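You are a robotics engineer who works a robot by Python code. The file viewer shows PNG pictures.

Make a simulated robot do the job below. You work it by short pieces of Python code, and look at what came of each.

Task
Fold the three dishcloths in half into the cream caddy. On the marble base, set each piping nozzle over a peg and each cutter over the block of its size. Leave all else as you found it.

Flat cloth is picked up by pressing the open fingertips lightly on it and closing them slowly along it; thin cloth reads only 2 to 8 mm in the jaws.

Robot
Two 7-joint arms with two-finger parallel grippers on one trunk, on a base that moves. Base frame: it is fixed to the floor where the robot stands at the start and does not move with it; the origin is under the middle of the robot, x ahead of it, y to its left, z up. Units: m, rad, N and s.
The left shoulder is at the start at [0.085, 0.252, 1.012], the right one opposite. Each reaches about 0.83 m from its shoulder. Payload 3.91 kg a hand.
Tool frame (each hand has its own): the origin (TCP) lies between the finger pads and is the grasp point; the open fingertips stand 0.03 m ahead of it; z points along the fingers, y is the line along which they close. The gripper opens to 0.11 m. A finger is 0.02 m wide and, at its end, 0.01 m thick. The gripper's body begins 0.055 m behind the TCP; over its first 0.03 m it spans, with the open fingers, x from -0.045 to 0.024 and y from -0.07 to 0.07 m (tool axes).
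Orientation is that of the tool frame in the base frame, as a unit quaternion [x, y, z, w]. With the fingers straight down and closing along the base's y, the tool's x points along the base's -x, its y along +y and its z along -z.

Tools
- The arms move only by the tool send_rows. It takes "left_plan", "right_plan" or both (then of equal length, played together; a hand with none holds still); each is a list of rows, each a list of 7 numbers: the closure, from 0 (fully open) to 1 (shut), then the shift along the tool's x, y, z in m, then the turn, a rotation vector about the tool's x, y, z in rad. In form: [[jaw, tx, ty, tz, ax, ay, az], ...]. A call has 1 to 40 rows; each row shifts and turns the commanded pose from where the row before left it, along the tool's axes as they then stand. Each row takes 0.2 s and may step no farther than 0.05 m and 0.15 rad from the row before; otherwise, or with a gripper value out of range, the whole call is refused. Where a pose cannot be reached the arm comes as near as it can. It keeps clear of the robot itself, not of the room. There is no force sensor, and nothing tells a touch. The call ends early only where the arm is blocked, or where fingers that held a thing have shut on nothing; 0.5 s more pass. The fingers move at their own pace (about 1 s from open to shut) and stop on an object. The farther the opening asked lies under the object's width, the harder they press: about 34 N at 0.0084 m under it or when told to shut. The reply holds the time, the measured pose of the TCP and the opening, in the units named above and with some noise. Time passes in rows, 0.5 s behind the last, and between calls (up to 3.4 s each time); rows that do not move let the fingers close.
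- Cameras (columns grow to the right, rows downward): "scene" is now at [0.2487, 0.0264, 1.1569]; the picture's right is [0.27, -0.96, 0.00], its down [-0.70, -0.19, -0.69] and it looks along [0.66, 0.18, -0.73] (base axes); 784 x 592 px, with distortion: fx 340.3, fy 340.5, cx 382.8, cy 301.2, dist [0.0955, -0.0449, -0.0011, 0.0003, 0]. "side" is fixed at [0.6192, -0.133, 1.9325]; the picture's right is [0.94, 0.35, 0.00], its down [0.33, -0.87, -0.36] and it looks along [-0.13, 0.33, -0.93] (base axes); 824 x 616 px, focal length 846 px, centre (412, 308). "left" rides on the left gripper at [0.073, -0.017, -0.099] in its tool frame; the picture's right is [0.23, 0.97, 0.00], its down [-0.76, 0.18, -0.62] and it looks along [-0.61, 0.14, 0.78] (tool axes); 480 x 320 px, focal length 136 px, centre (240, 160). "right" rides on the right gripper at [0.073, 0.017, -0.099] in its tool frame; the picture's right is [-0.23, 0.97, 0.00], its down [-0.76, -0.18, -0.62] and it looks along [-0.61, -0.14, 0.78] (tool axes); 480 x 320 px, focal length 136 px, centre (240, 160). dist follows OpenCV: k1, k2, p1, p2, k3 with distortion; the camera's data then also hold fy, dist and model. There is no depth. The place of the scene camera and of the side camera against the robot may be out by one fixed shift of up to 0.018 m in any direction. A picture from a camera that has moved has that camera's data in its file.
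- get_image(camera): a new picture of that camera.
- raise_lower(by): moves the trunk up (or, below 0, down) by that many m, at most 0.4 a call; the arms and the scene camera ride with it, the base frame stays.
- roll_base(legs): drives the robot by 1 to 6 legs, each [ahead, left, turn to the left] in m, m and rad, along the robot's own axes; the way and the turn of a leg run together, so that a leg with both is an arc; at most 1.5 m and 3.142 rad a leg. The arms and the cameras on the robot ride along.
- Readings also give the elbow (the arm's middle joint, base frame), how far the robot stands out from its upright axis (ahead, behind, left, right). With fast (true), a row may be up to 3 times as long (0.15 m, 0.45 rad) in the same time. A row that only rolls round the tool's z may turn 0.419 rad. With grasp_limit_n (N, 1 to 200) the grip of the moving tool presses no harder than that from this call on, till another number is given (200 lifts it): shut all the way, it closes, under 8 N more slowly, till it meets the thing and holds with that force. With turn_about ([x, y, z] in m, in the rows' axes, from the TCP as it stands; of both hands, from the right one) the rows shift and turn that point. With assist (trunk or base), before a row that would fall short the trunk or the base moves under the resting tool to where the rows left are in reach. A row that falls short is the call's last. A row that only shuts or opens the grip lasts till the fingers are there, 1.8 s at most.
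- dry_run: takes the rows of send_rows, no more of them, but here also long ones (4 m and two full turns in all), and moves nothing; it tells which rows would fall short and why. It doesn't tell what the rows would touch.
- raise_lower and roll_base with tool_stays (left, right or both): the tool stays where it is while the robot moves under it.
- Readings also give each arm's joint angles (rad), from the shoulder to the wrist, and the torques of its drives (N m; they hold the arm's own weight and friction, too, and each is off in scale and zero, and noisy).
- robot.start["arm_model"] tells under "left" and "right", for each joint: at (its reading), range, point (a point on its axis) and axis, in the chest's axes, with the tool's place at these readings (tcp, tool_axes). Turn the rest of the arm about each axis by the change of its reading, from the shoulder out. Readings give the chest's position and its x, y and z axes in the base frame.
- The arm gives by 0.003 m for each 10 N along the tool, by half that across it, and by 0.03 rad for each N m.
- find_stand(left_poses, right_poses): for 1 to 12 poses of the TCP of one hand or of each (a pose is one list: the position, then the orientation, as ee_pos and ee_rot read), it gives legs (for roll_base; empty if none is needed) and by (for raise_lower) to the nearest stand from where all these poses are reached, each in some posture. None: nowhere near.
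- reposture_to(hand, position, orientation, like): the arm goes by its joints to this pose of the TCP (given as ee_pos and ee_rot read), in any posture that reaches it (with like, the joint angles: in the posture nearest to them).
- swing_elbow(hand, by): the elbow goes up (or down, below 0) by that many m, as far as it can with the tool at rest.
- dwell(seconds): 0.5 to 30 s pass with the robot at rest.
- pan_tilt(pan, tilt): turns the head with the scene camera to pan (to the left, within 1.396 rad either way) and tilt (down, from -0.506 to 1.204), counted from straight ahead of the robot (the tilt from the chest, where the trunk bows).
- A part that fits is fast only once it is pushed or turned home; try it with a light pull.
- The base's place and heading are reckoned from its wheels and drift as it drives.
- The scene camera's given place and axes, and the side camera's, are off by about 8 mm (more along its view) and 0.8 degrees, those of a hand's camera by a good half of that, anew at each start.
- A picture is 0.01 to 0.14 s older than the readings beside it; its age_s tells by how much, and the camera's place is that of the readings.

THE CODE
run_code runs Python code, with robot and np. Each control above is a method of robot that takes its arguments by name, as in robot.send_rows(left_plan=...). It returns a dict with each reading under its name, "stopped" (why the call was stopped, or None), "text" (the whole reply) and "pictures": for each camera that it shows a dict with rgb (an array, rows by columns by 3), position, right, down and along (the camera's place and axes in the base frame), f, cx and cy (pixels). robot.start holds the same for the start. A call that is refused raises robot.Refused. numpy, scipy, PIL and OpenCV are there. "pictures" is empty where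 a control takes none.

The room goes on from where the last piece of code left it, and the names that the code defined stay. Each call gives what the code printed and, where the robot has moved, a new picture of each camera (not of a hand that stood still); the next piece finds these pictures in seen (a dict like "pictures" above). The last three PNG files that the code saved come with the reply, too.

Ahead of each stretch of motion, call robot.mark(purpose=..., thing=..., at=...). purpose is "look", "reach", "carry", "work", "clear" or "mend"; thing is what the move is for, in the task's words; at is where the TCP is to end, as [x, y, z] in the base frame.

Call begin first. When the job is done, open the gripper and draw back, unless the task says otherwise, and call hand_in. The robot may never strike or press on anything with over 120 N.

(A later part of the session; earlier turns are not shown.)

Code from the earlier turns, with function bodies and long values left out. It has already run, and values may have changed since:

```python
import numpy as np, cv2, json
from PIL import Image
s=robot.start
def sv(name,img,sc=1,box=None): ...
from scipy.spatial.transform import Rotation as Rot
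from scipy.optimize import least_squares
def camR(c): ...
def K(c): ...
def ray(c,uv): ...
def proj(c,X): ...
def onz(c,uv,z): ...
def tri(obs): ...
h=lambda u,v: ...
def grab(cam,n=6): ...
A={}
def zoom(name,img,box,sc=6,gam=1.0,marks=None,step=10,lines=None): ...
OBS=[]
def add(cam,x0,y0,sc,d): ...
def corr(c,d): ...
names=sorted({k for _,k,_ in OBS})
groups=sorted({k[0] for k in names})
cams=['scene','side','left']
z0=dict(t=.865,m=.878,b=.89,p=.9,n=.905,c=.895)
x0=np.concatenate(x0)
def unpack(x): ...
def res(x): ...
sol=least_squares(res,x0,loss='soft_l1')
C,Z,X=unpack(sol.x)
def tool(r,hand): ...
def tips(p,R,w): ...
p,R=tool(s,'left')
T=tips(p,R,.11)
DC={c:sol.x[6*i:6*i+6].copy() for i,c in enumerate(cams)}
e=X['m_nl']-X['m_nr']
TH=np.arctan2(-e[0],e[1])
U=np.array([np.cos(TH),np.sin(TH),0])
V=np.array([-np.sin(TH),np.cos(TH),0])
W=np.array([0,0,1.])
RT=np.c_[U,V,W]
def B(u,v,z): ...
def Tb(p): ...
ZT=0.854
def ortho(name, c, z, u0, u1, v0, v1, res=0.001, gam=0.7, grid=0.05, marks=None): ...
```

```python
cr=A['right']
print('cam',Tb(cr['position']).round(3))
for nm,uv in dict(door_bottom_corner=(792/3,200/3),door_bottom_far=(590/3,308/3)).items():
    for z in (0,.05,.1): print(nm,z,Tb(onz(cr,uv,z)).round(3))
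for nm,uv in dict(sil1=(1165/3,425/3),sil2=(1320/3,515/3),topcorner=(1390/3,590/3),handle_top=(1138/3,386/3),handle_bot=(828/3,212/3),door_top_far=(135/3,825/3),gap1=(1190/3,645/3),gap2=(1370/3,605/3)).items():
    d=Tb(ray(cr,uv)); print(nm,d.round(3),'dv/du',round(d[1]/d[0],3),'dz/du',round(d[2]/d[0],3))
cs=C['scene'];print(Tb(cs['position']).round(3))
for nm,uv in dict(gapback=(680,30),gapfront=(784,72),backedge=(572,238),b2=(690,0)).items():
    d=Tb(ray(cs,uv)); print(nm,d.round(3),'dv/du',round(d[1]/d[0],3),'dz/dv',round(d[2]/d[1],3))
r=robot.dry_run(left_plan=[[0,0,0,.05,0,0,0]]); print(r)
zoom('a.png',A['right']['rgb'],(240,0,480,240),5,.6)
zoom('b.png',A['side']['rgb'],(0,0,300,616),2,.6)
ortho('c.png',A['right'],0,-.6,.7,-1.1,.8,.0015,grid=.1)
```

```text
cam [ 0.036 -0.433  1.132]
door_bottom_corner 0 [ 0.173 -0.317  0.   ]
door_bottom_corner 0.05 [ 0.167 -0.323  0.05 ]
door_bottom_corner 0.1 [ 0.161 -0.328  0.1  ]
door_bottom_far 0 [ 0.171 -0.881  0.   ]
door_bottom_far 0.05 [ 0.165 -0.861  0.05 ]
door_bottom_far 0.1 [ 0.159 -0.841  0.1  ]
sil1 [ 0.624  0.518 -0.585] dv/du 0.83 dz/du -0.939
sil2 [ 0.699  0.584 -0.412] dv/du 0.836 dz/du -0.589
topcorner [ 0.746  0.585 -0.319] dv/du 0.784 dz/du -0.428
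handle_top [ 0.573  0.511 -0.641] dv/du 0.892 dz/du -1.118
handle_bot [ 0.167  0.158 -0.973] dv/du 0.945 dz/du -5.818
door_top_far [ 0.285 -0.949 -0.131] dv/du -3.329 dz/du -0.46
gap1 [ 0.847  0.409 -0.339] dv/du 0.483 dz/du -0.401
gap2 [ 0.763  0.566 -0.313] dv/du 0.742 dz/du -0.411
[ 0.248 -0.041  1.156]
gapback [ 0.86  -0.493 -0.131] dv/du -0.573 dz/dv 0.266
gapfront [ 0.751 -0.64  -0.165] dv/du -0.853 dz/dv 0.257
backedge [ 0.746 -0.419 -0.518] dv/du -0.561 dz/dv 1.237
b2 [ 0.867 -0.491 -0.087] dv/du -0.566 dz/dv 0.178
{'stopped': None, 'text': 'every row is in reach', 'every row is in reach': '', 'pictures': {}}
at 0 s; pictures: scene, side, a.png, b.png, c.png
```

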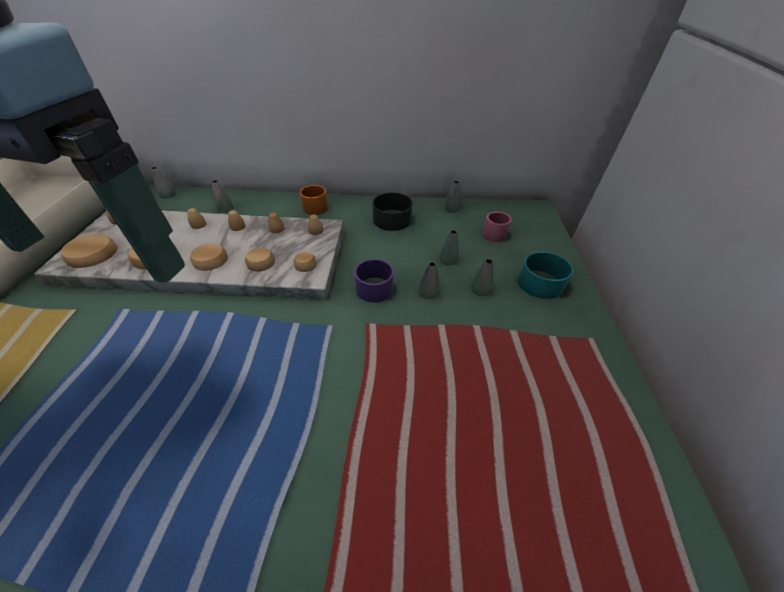

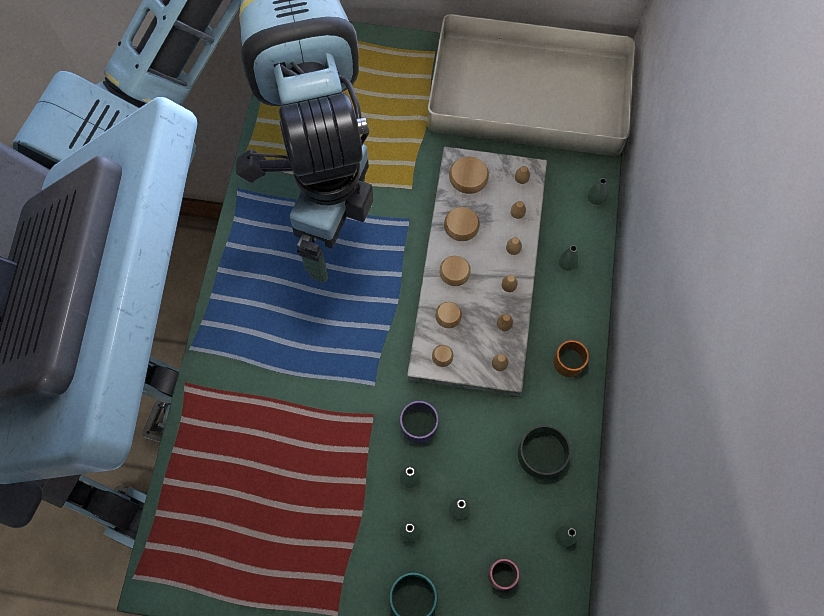

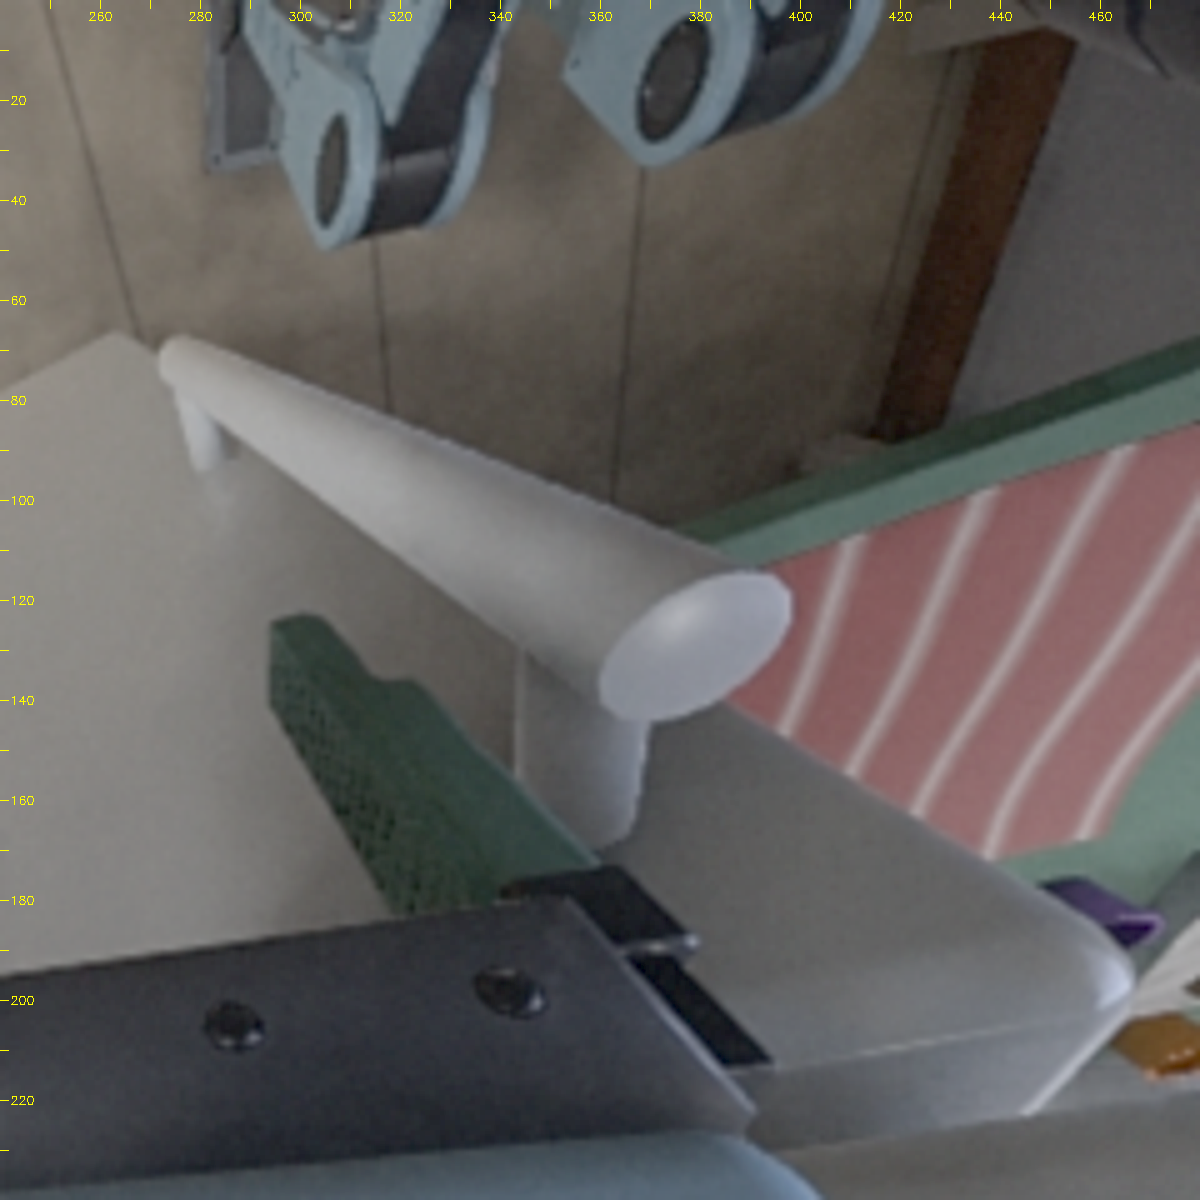

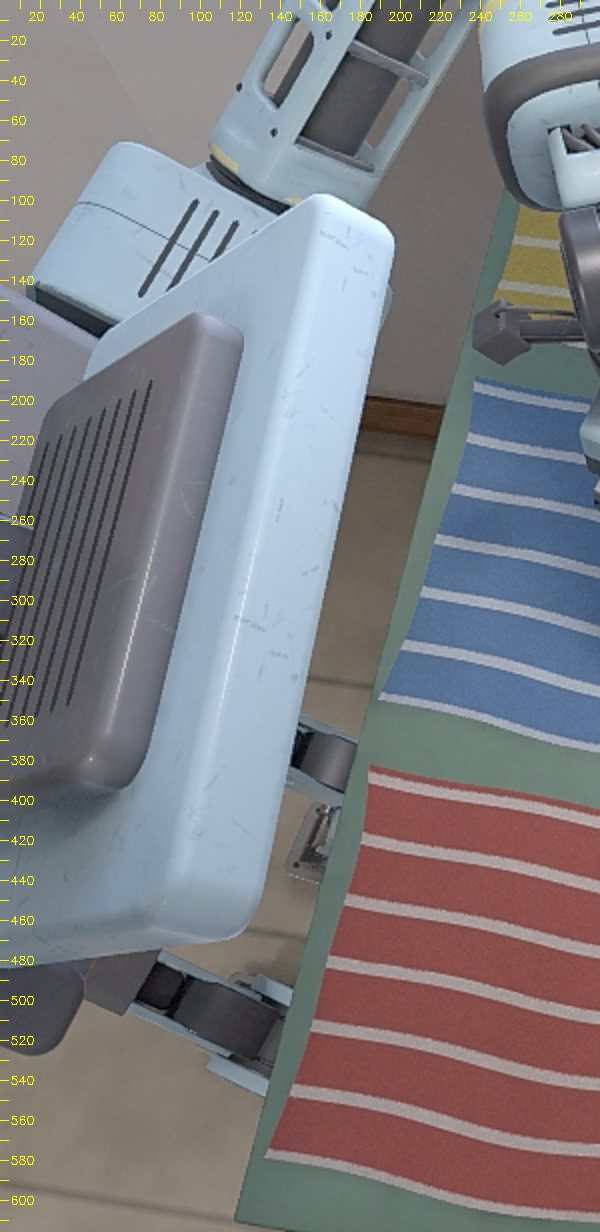

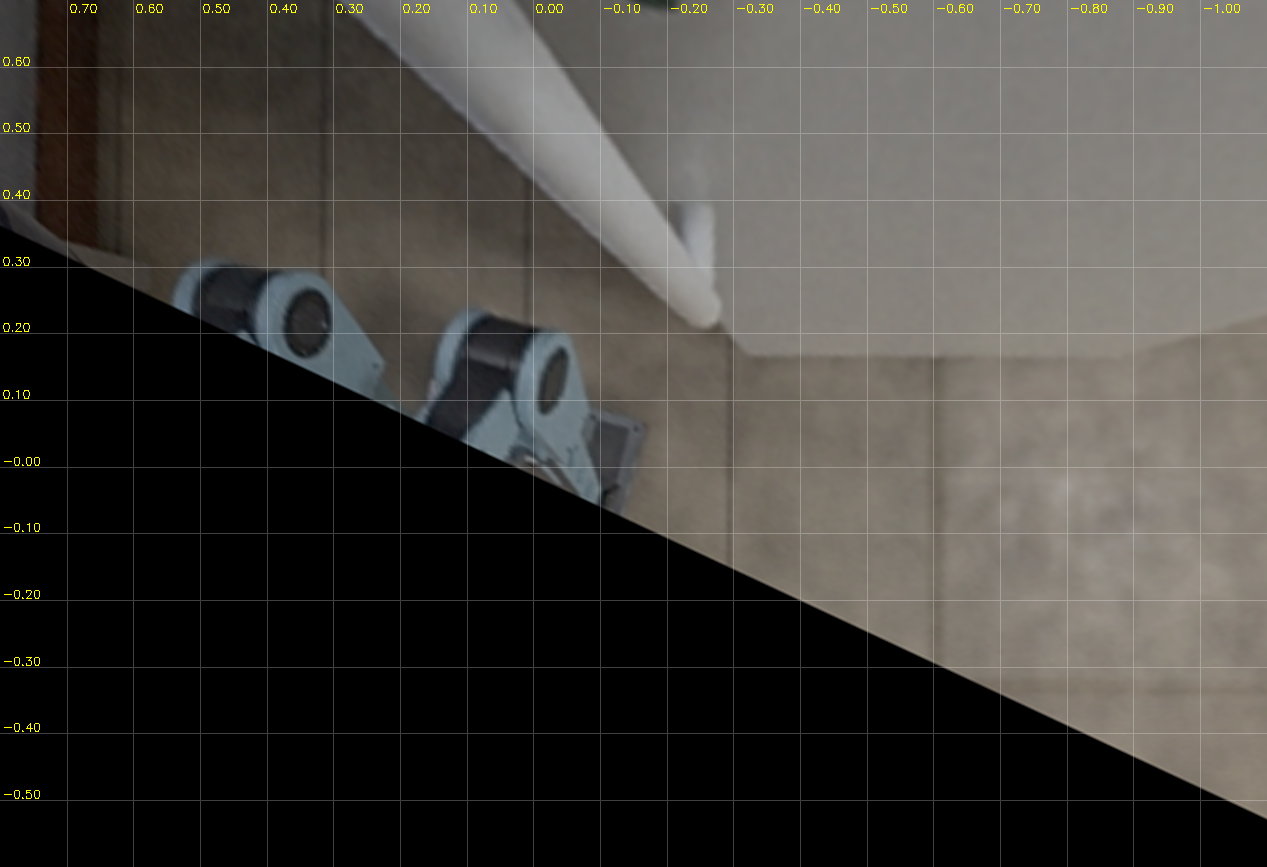

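```python
robot.mark(purpose='look',thing='cream caddy and the wall above it',at=list(s['left_ee_pos']))
r=robot.pan_tilt(pan=0.85,tilt=0.35); print(r['text'])
S1,_=grab('scene',4); SD1,_=grab('side',2)
print({k:v for k,v in S1.items() if k!='rgb'})
zoom('a.png',S1['rgb'],(0,0,784,592),2,.7,step=25)
```

```text
time_s: 1.4
left_ee_pos: [0.3871, 0.2665, 1.0201]
left_ee_rot: [-0.004, 1.0, -0.001, 0.003]
left_width: 0.1101
left_joint angles: [0.195, 2.208, 0.876, 2.142, 2.241, -1.531, 0.969]
left_joint torques: [9.58, 6.91, 6.14, -4.04, 0.02, -0.05, 0.01]
left_elbow: [0.191, 0.506, 1.203]
right_ee_pos: [0.196, -0.4347, 1.0327]
right_ee_rot: [0.002, 1.0, -0.001, -0.002]
right_width: 0.1101
right_joint angles: [1.744, 2.243, -0.476, 2.361, -0.831, 1.848, -2.759]
right_joint torques: [-2.42, 5.54, 3.34, -5.28, -0.05, -0.04, 0.0]
right_elbow: [-0.0809, -0.5212, 1.1198]
trunk travel left (down, up): [-0.272, 0.242]
robot x, y, heading: [0.0003, -0.0016, 0.001]
stands out: [0.44, 0.32, 0.58, 0.6]
chest position: [0.0691, -0.0001, 1.024]
chest axes: [[0.8185, 0.0, -0.5745], [0.0, 1.0, 0.0], [0.5745, 0.0, 0.8185]]
head pan, tilt: [0.85, 0.351]
{'position': array([0.2319, 0.0899, 1.2087]), 'right': array([ 0.7508, -0.6606,  0.    ]), 'down': array([-0.2266, -0.2575, -0.9393]), 'along': array([ 0.6205,  0.7052, -0.343 ]), 'f': 340.3, 'cx': 382.8, 'cy': 301.2, 'fy': 340.5, 'dist': array([ 0.0955, -0.0449, -0.0011,  0.0003,  0.    ]), 'model': 'radial', 'age_s': 0.079}
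at 1 s; pictures: scene, side, a.png
```

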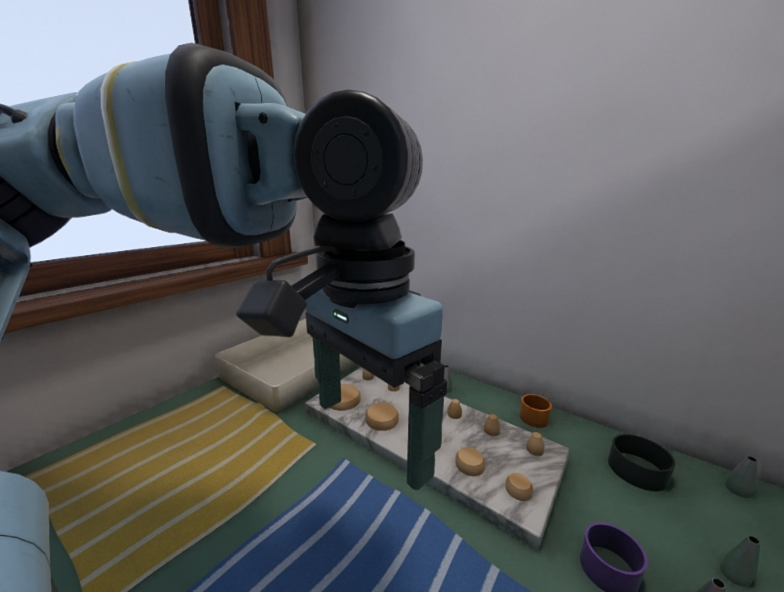

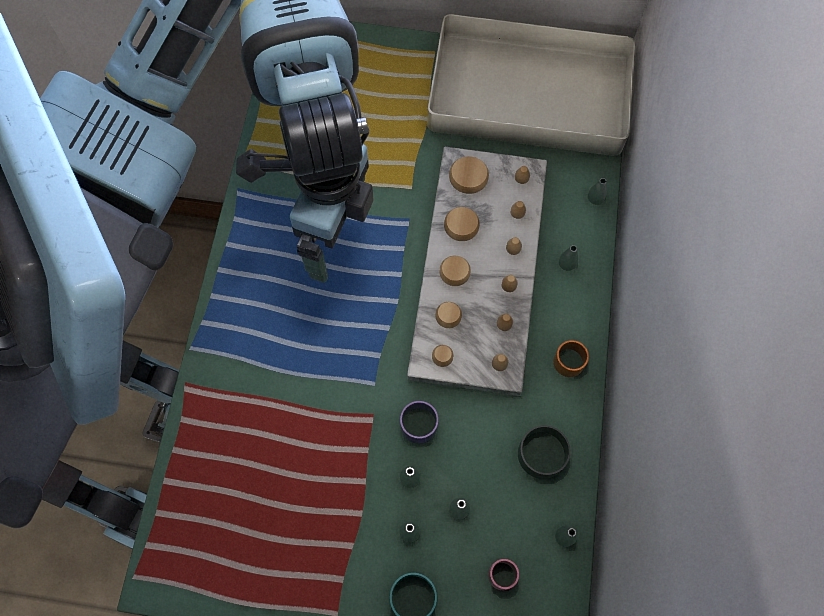

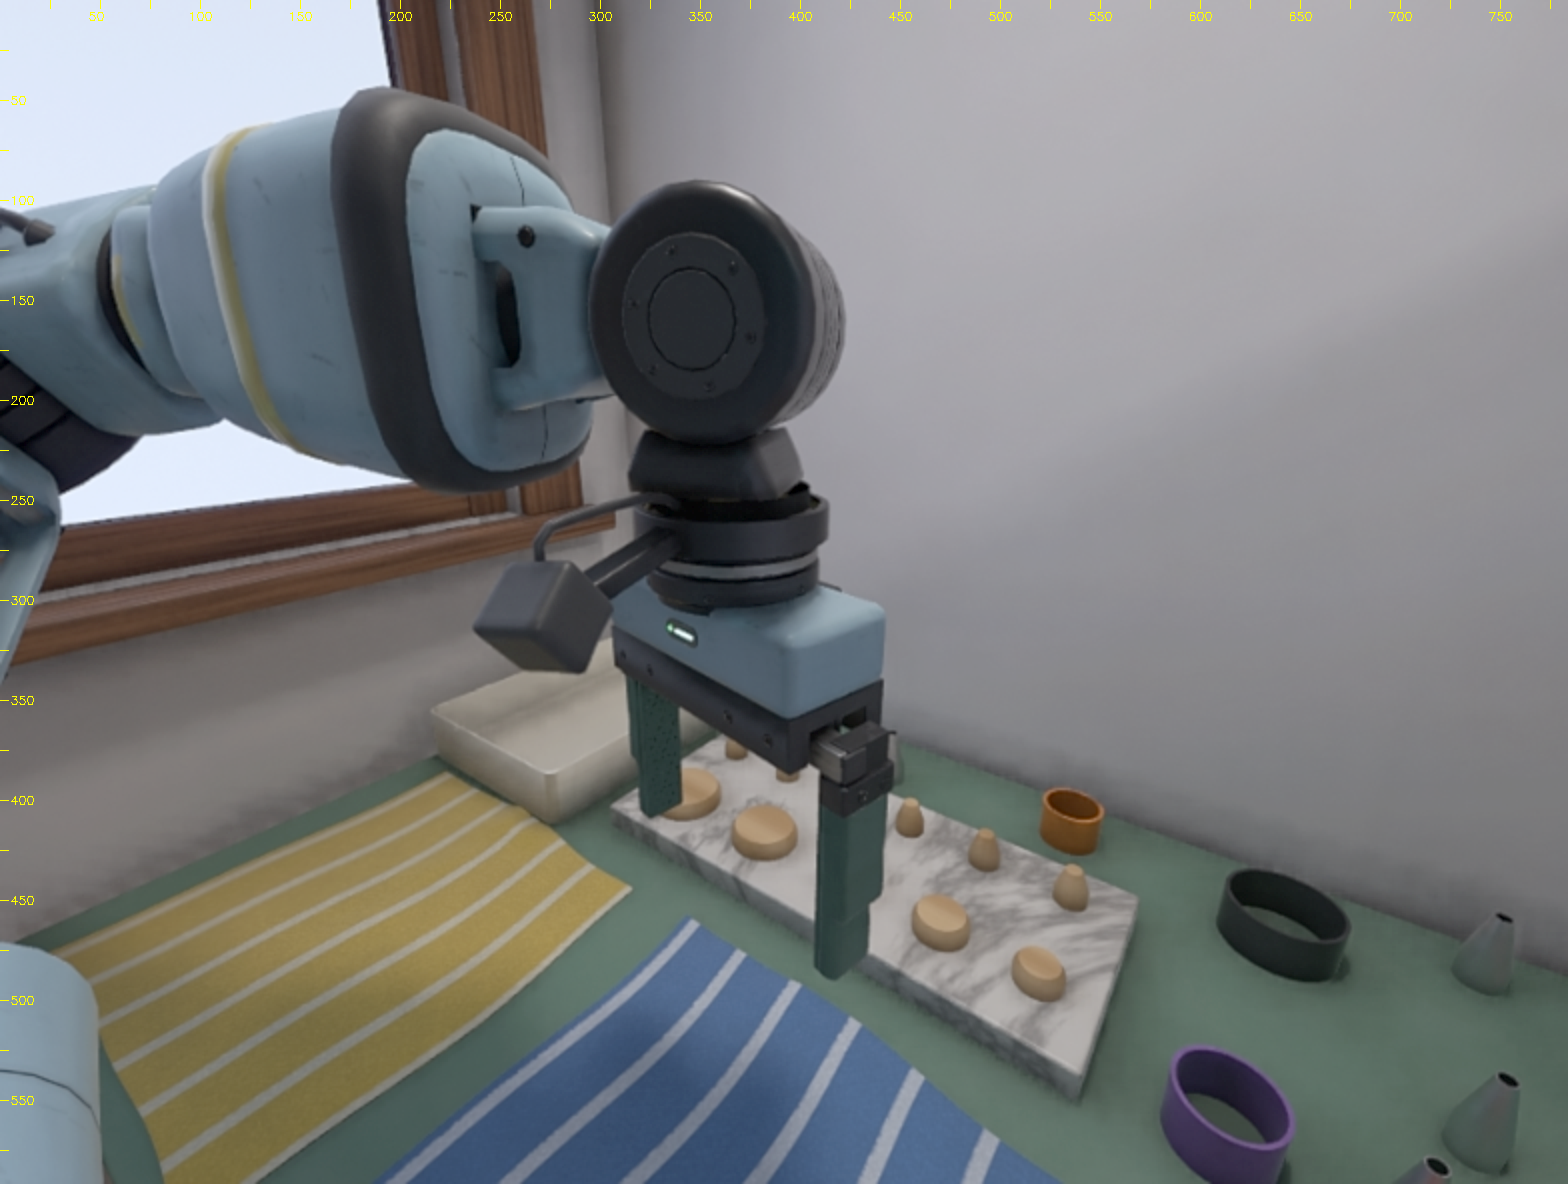

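```python
cS1=corr(S1,DC['scene'])
Xs,e=tri([(cS1,(614/2,520/2)),(C['left'],(1462/3.5,936/3.5))]);print('sill end',Tb(Xs).round(3),e)
Xs,e=tri([(cS1,(432/2,711/2)),(C['left'],(1557/3.5,545/3.5)),(C['side'],(890/2,33/2))]);print('caddy nl',Tb(Xs).round(3),e)
Xs,e=tri([(cS1,(551/2,771/2)),(C['left'],(1272/3.5,537/3.5)),(C['side'],(861/2,222/2))]);print('caddy nr',Tb(Xs).round(3),e)
for nm,uv in dict(m_nr=(1078/2,1073/2),m_nl=(611/2,807/2),m_fr=(1139/2,899/2),t_yfr=(633/2,888/2),t_bfl=(692/2,917/2),n_4=(1504/2,917/2),n_3=(1508/2,1079/2)).items(): print(nm,(proj(cS1,X[nm])-uv).round(1))
d=Tb(ray(cS1,(600/2,100/2)));o=Tb(cS1['position']);print('corner ray: v at u=.8',o[1]+(0.8-o[0])*d[1]/d[0])
AM=s['arm_model']
def rv(a,t):
    x,y,z=a;c=np.cos(t);sn=np.sin(t);k=1-c
    return np.array([[c+x*x*k,x*y*k-z*sn,x*z*k+y*sn],[y*x*k+z*sn,c+y*y*k,y*z*k-x*sn],[z*x*k-y*sn,z*y*k+x*sn,c+z*z*k]])
MOD={}
for hnd in('left','right'):
    m=AM[hnd]; ax=np.array(m['axis']);ax/=np.linalg.norm(ax,axis=1,keepdims=True)
    uu,_,vv=np.linalg.svd(np.array(m['tool_axes']).T)
    MOD[hnd]=dict(at=np.array(m['at']),rng=np.array(m['range']),pt=np.array(m['point']),ax=ax,tcp=np.array(m['tcp']),R=uu@vv)
def fk(hnd,q):
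    m=MOD[hnd];R=np.eye(3);t=np.zeros(3);P=[];Ax=[]
    for i in range(7):
        P.append(R@m['pt'][i]+t);Ax.append(R@m['ax'][i])
        Ri=rv(m['ax'][i],q[i]-m['at'][i]); t=t+R@(m['pt'][i]-Ri@m['pt'][i]); R=R@Ri
    return R@m['tcp']+t,R@m['R'],np.array(P),np.array(Ax)
def chest(r): return np.array(r['chest position']),np.array(r['chest axes']).T
cp,cR=chest(s); print(cR)
for hnd in('left','right'):
    p,R,P,Ax=fk(hnd,s[hnd+'_joint angles']); print(cp+cR@p,(cR@R).round(3),(P@cR.T+cp).round(3),sep='\n')
    p,R,P,Ax=fk(hnd,np.zeros(7)); print('zero',p.round(3),R.round(2),P.round(3),Ax.round(2),sep='\n')
```

```text
sill end [0.849 0.733 1.003] [array([-0.1, -0. ]), array([-0.1, -0. ])]
caddy nl [0.508 0.592 0.908] [array([-1.8,  1.7]), array([0.7, 2. ]), array([0.3, 1.1])]
caddy nr [0.509 0.426 0.909] [array([-2.2,  3. ]), array([-0.4,  3. ]), array([-0.6,  0.1])]
m_nr [ 4.8 15.2]
m_nl [-2.8  5. ]
m_fr [2.5 6.9]
t_yfr [-2.4  7.3]
t_bfl [-4.9  7. ]
n_4 [6.6 9.6]
n_3 [ 7.1 13.6]
corner ray: v at u=.8 0.6432759183513117
[[ 0.8185  0.      0.5745]
 [ 0.      1.      0.    ]
 [-0.5745  0.      0.8185]]
[0.38687418 0.26679868 1.01987935]
[[-1.    -0.008  0.003]
 [-0.008  1.    -0.001]
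 [-0.003 -0.001 -1.   ]]
[[0.085 0.182 1.013]
 [0.085 0.252 1.013]
 [0.11  0.332 1.067]
 [0.191 0.506 1.203]
 [0.267 0.438 1.218]
 [0.386 0.267 1.21 ]
 [0.386 0.267 1.155]]
zero
[ 0.02   0.252 -0.83 ]
[[-1. -0.  0.]
 [-0.  1. -0.]
 [-0. -0. -1.]]
[[ 0.02   0.182  0.   ]
 [ 0.02   0.252  0.   ]
 [ 0.02   0.252 -0.1  ]
 [ 0.05   0.252 -0.333]
 [ 0.02   0.252 -0.431]
 [ 0.02   0.252 -0.64 ]
 [ 0.02   0.252 -0.695]]
[[ 0. -1.  0.]
 [ 1.  0. -0.]
 [ 0.  0.  1.]
 [-0. -1.  0.]
 [ 0.  0.  1.]
 [-0. -1.  0.]
 [-0.  0.  1.]]
[ 0.19638755 -0.43494838  1.03284553]
[[-1.     0.005 -0.002]
 [ 0.005  1.    -0.002]
 [ 0.002 -0.002 -1.   ]]
[[ 0.085 -0.182  1.013]
 [ 0.085 -0.252  1.013]
 [ 0.029 -0.33   1.039]
 [-0.081 -0.521  1.12 ]
 [ 0.01  -0.509  1.166]
 [ 0.197 -0.435  1.223]
 [ 0.197 -0.435  1.168]]
zero
[ 0.02  -0.252 -0.83 ]
[[-1. -0.  0.]
 [-0.  1.  0.]
 [-0.  0. -1.]]
[[ 0.02  -0.182  0.   ]
 [ 0.02  -0.252  0.   ]
 [ 0.02  -0.252 -0.1  ]
 [ 0.05  -0.252 -0.333]
 [ 0.02  -0.252 -0.431]
 [ 0.02  -0.252 -0.64 ]
 [ 0.02  -0.252 -0.695]]
[[ 0. -1.  0.]
 [-1.  0. -0.]
 [ 0.  0. -1.]
 [ 0. -1. -0.]
 [ 0.  0. -1.]
 [ 0. -1. -0.]
 [ 0.  0. -1.]]
at 1 s; pictures: none, as the robot has not moved
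```

```python
zoom('a.png',S1['rgb'],(200,330,500,592),5,.7)
zoom('b.png',S1['rgb'],(440,370,784,592),4,.7)
```

```text
at 1 s; pictures: a.png, b.png
```

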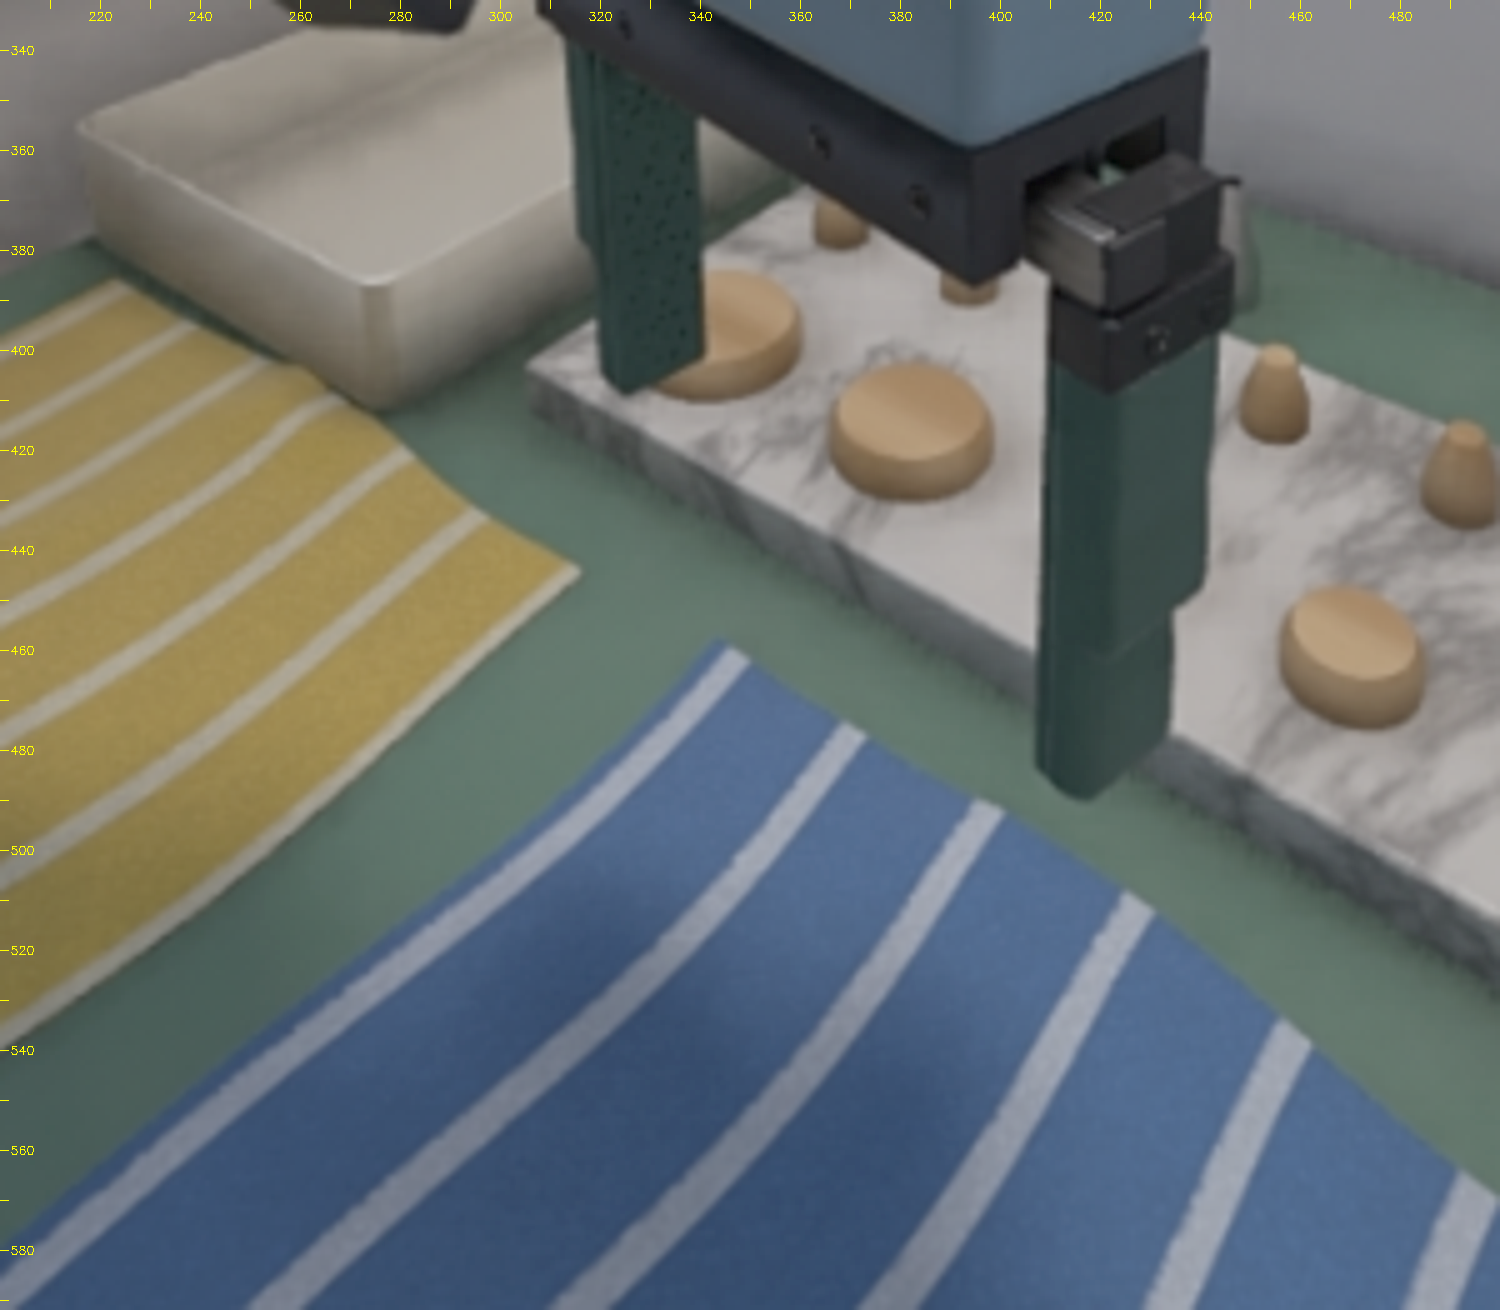

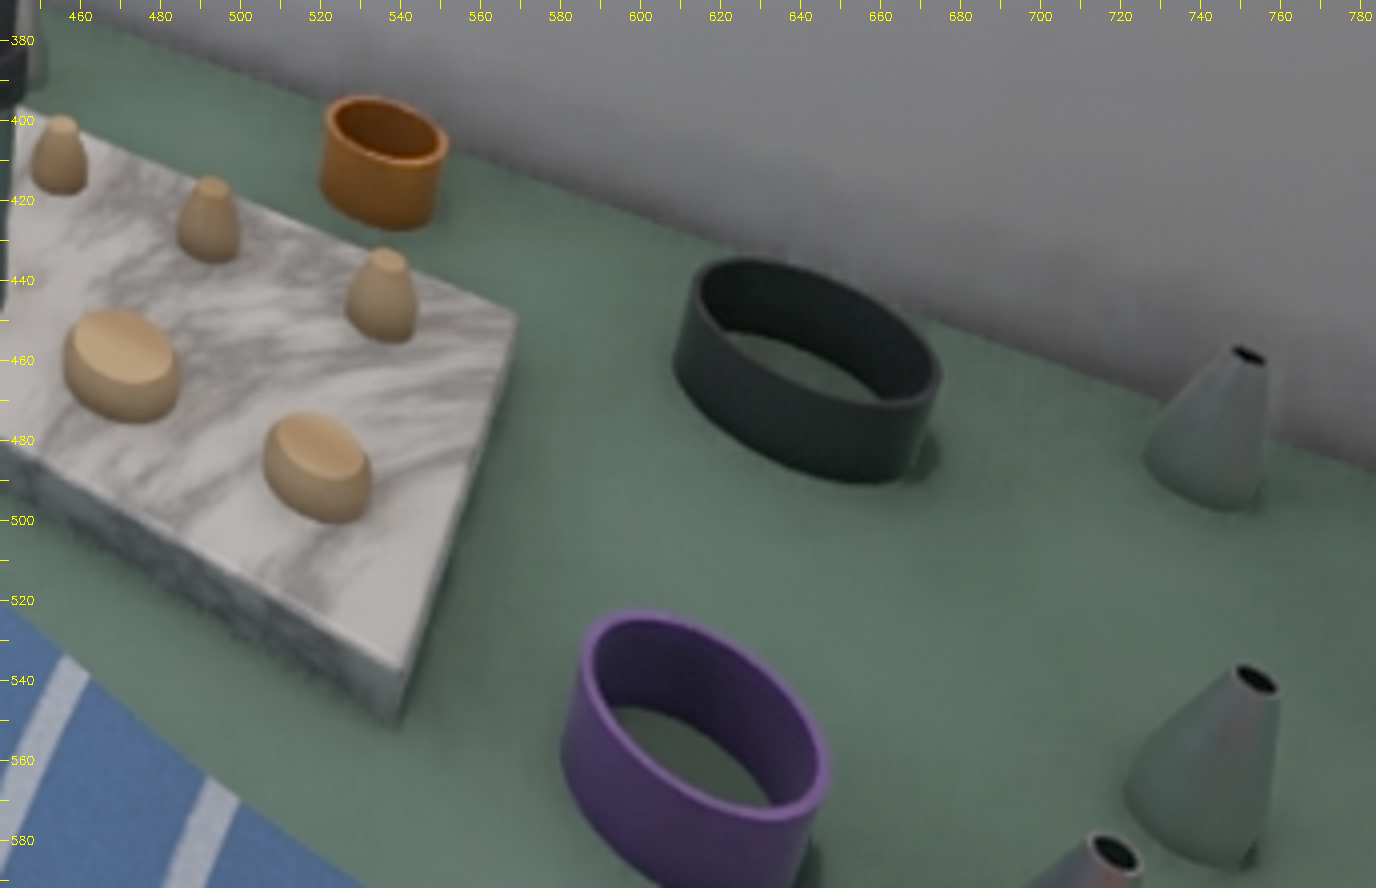

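```python
A['s1']=S1
add('s1',200,330,5,dict(m_nl=(527,369),b_4=(911,410),b_2=(1352,633),p_3=(1277,356),p_2=(1466,433),t_yfr=(582,572),t_bfl=(723,638),t_b1=(739,654),t_b2=(855,729),t_b3=(991,806),t_b4=(1140,900),t_b5=(1296,1030),t_b6=(1479,1182)))
add('s1',440,370,4,dict(m_nr=(403,672),m_fr=(519,316),b_1=(320,445),p_1=(387,260),c_or=(386,130),c_bk=(814,331),c_pu=(703,713),n_4=(1248,355),n_3=(1256,680),n_1=(1115,853)))
FO=[('left',(1,-1),np.array([130+326/7,100+136/7])),('left',(-1,-1),np.array([130+333/7,100+258/7])),('left',(1,1),np.array([130+1098/7,100+298/7])),('left',(-1,1),np.array([130+1050/7,100+395/7])),
('scene',(-1,1),np.array([177/4,130+427/4])),('scene',(1,1),np.array([82/4,130+487/4])),('scene',(1,-1),np.array([628/4,130+605/4])),
('s1',(1,1),np.array([200+624/5,330+396/5])),('s1',(-1,1),np.array([200+706/5,330+359/5])),('s1',(1,-1),np.array([200+1035/5,330+765/5]))]
def corr2(c,d,sh=None):
    c=corr(c,d)
    if sh is not None: c['position']=c['position']+sh
    return c
pL,RL=tool(s,'left')
NP=18+6+3+3
def unpack(x):
    C={'scene':corr2(A['scene'],x[0:6],x[18:21]),'s1':corr2(A['s1'],x[0:6],x[18:21]),'side':corr2(A['side'],x[6:12],x[21:24]),'left':corr2(A['left'],x[12:18],x[24:27])}
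    Z=dict(zip(groups,x[NP:NP+len(groups)])); xy=x[NP+len(groups):].reshape(-1,2)
    return C,Z,{k:np.r_[xy[i],Z[k[0]]] for i,k in enumerate(names)}
def ftip(x,sg): return pL+x[24:27]+RL@np.array([sg[0]*(.01+x[27]),sg[1]*(.055+x[28]),.03+x[29]])
def res(x):
    C,Z,X=unpack(x); r=[(proj(C[c],X[k])-uv)/.4 for c,k,uv in OBS]
    r+=[(proj(C[c],ftip(x,sg))-uv)/.7 for c,sg,uv in FO]
    r.append(x[:NP]/np.r_[[.004,.004,.007],[.008]*3,[.004,.004,.007],[.008]*3,[.003,.003,.004],[.005]*3,[.008]*6,[.002]*3,[.001,.002,.002]])
    return np.concatenate(r)
x1=np.r_[np.zeros(NP),sol.x[18:]]
sol2=least_squares(res,x1,loss='soft_l1'); C,Z,X=unpack(sol2.x)
print(sol2.x[:NP].reshape(-1,3).round(4),Z, np.sqrt(np.mean(res(sol2.x)**2)))
cov=np.linalg.inv(sol2.jac.T@sol2.jac); print(np.sqrt(np.diag(cov))[:NP+6].reshape(-1,3).round(4))
for c,sg,uv in FO: print(c,sg,(proj(C[c],ftip(sol2.x,sg))-uv).round(1))
print([(c,k,(proj(C[c],X[k])-uv).round(1)) for c,k,uv in OBS if np.abs(proj(C[c],X[k])-uv).max()>.8])
e=X['m_nl']-X['m_nr']; print(np.degrees(np.arctan2(-e[0],e[1])))
for k in names: print(k,Tb(X[k]).round(4))
Xs,e=tri([(C['s1'],(614/2,520/2)),(C['left'],(1462/3.5,936/3.5))]);print('sill end',Tb(Xs).round(3),e)
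```

```text
[[ 0.0005  0.0011 -0.0058]
 [ 0.0111 -0.0029 -0.0028]
 [ 0.0009  0.0005 -0.0004]
 [ 0.002   0.0076  0.0027]
 [ 0.0062  0.0015  0.0033]
 [ 0.0014  0.0001  0.0043]
 [ 0.0048 -0.0116 -0.0065]
 [ 0.0046 -0.0008 -0.0003]
 [-0.0005  0.0005  0.0003]
 [-0.0003  0.0022 -0.0005]] {'b': np.float64(0.8798571101052283), 'c': np.float64(0.877118315640688), 'm': np.float64(0.8663677353932124), 'n': np.float64(0.8941856306422588), 'p': np.float64(0.8914468405004012), 't': np.float64(0.8496514322531)} 0.5698358812436363
[[0.0027 0.0029 0.0022]
 [0.0019 0.0021 0.0014]
 [0.0039 0.0037 0.0067]
 [0.0031 0.0043 0.0028]
 [0.0009 0.0013 0.002 ]
 [0.0033 0.0037 0.0029]
 [0.0033 0.0041 0.0044]
 [0.0059 0.0055 0.0072]
 [0.002  0.002  0.002 ]
 [0.0003 0.0007 0.0019]
 [0.0034 0.0034 0.0035]
 [0.0033 0.0033 0.0035]]
left (1, -1) [0.3 0.2]
left (-1, -1) [0.3 0.2]
left (1, 1) [-0.3  0. ]
left (-1, 1) [-0.6  0.1]
scene (-1, 1) [-0.1  0.2]
scene (1, 1) [-0.2  0.5]
scene (1, -1) [-0.2 -0.7]
s1 (1, 1) [-0.2  0.2]
s1 (-1, 1) [-0.2 -0.6]
s1 (1, -1) [1.3 0.5]
[('s1', 't_bfl', array([-1.2,  0. ]))]
11.68249145183081
b_1 [0.5809 0.0848 0.8799]
b_2 [0.5808 0.1431 0.8799]
b_3 [0.5803 0.2076 0.8799]
b_4 [0.581  0.2802 0.8799]
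b_5 [0.5808 0.3595 0.8799]
c_bk [ 0.7248 -0.0212  0.8771]
c_or [0.7493 0.1088 0.8771]
c_pk [ 0.6905 -0.1764  0.8771]
c_pu [ 0.5621 -0.0061  0.8771]
c_te [ 0.586  -0.2181  0.8771]
m_fl [0.6897 0.4031 0.8664]
m_fr [0.6887 0.0525 0.8664]
m_nl [0.5395 0.4029 0.8664]
m_nr [0.5389 0.0518 0.8664]
n_1 [ 0.561  -0.0755  0.8942]
n_2 [ 0.5706 -0.1419  0.8942]
n_3 [ 0.6281 -0.1049  0.8942]
n_4 [ 0.763  -0.1185  0.8942]
n_5 [0.7351 0.2549 0.8942]
n_6 [0.7675 0.3648 0.8942]
p_1 [0.6558 0.0868 0.8914]
p_2 [0.6562 0.1433 0.8914]
p_3 [0.6561 0.1995 0.8914]
p_4 [0.6563 0.2559 0.8914]
p_5 [0.6565 0.3121 0.8914]
p_6 [0.6567 0.3682 0.8914]
t_b1 [0.5062 0.2807 0.8497]
t_b2 [0.5059 0.241  0.8497]
t_b3 [0.5084 0.2009 0.8497]
t_b4 [0.5091 0.1606 0.8497]
t_b5 [0.5036 0.1201 0.8497]
t_b6 [0.4979 0.0799 0.8497]
t_bfl [0.5064 0.2891 0.8497]
t_r1 [ 0.5025 -0.0089  0.8497]
t_r2 [ 0.503  -0.0486  0.8497]
t_r3 [ 0.5065 -0.0884  0.8497]
t_r4 [ 0.5086 -0.1284  0.8497]
t_r5 [ 0.5042 -0.169   0.8497]
t_rfl [ 5.022e-01 -7.000e-04  8.497e-01]
t_yfr [0.5017 0.3362 0.8497]
sill end [0.824 0.709 1.007] [array([0.4, 0.1]), array([0.5, 0.1])]
at 1 s; pictures: none, as the robot has not moved
```

```python
XS=sol2.x.copy()
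def cc(cam,c):
    if cam=='scene': return corr2(c,XS[0:6],XS[18:21])
    if cam=='side': return corr2(c,XS[6:12],XS[21:24])
    if cam=='left': return corr2(c,XS[12:18])
    return c
e=X['m_nl']-X['m_nr']; TH=np.arctan2(-e[0],e[1])
U=np.array([np.cos(TH),np.sin(TH),0]);V=np.array([-np.sin(TH),np.cos(TH),0]);RT=np.c_[U,V,W]
ZT=0.8485
for z in (1.10,1.12,1.14):
    print(z,[((onz(C['side'],(220+a/6,130+b/6),z)-pL)@RL).round(3) for a,b in [(912,330),(862,478),(755,455),(97,250),(190,120),(190,315)]])
ortho('a.png',C['side'],ZT+.001,.2,.85,-.3,.7,.00065)
ortho('b.png',C['s1'],ZT+.001,.2,.6,.1,.7,.0005)
```

```text
1.1 [array([-0.04 ,  0.023, -0.08 ]), array([-0.042, -0.009, -0.08 ]), array([-0.022, -0.011, -0.08 ]), array([ 0.109, -0.013, -0.081]), array([ 0.104,  0.019, -0.081]), array([ 0.088, -0.02 , -0.08 ])]
1.12 [array([-0.045,  0.013, -0.1  ]), array([-0.047, -0.018, -0.1  ]), array([-0.027, -0.021, -0.1  ]), array([ 0.101, -0.022, -0.1  ]), array([ 0.096,  0.008, -0.1  ]), array([ 0.08 , -0.029, -0.1  ])]
1.14 [array([-0.049,  0.003, -0.12 ]), array([-0.052, -0.028, -0.12 ]), array([-0.032, -0.03 , -0.12 ]), array([ 0.093, -0.032, -0.12 ]), array([ 0.088, -0.002, -0.12 ]), array([ 0.072, -0.038, -0.12 ])]
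at 1 s; pictures: a.png, b.png
```

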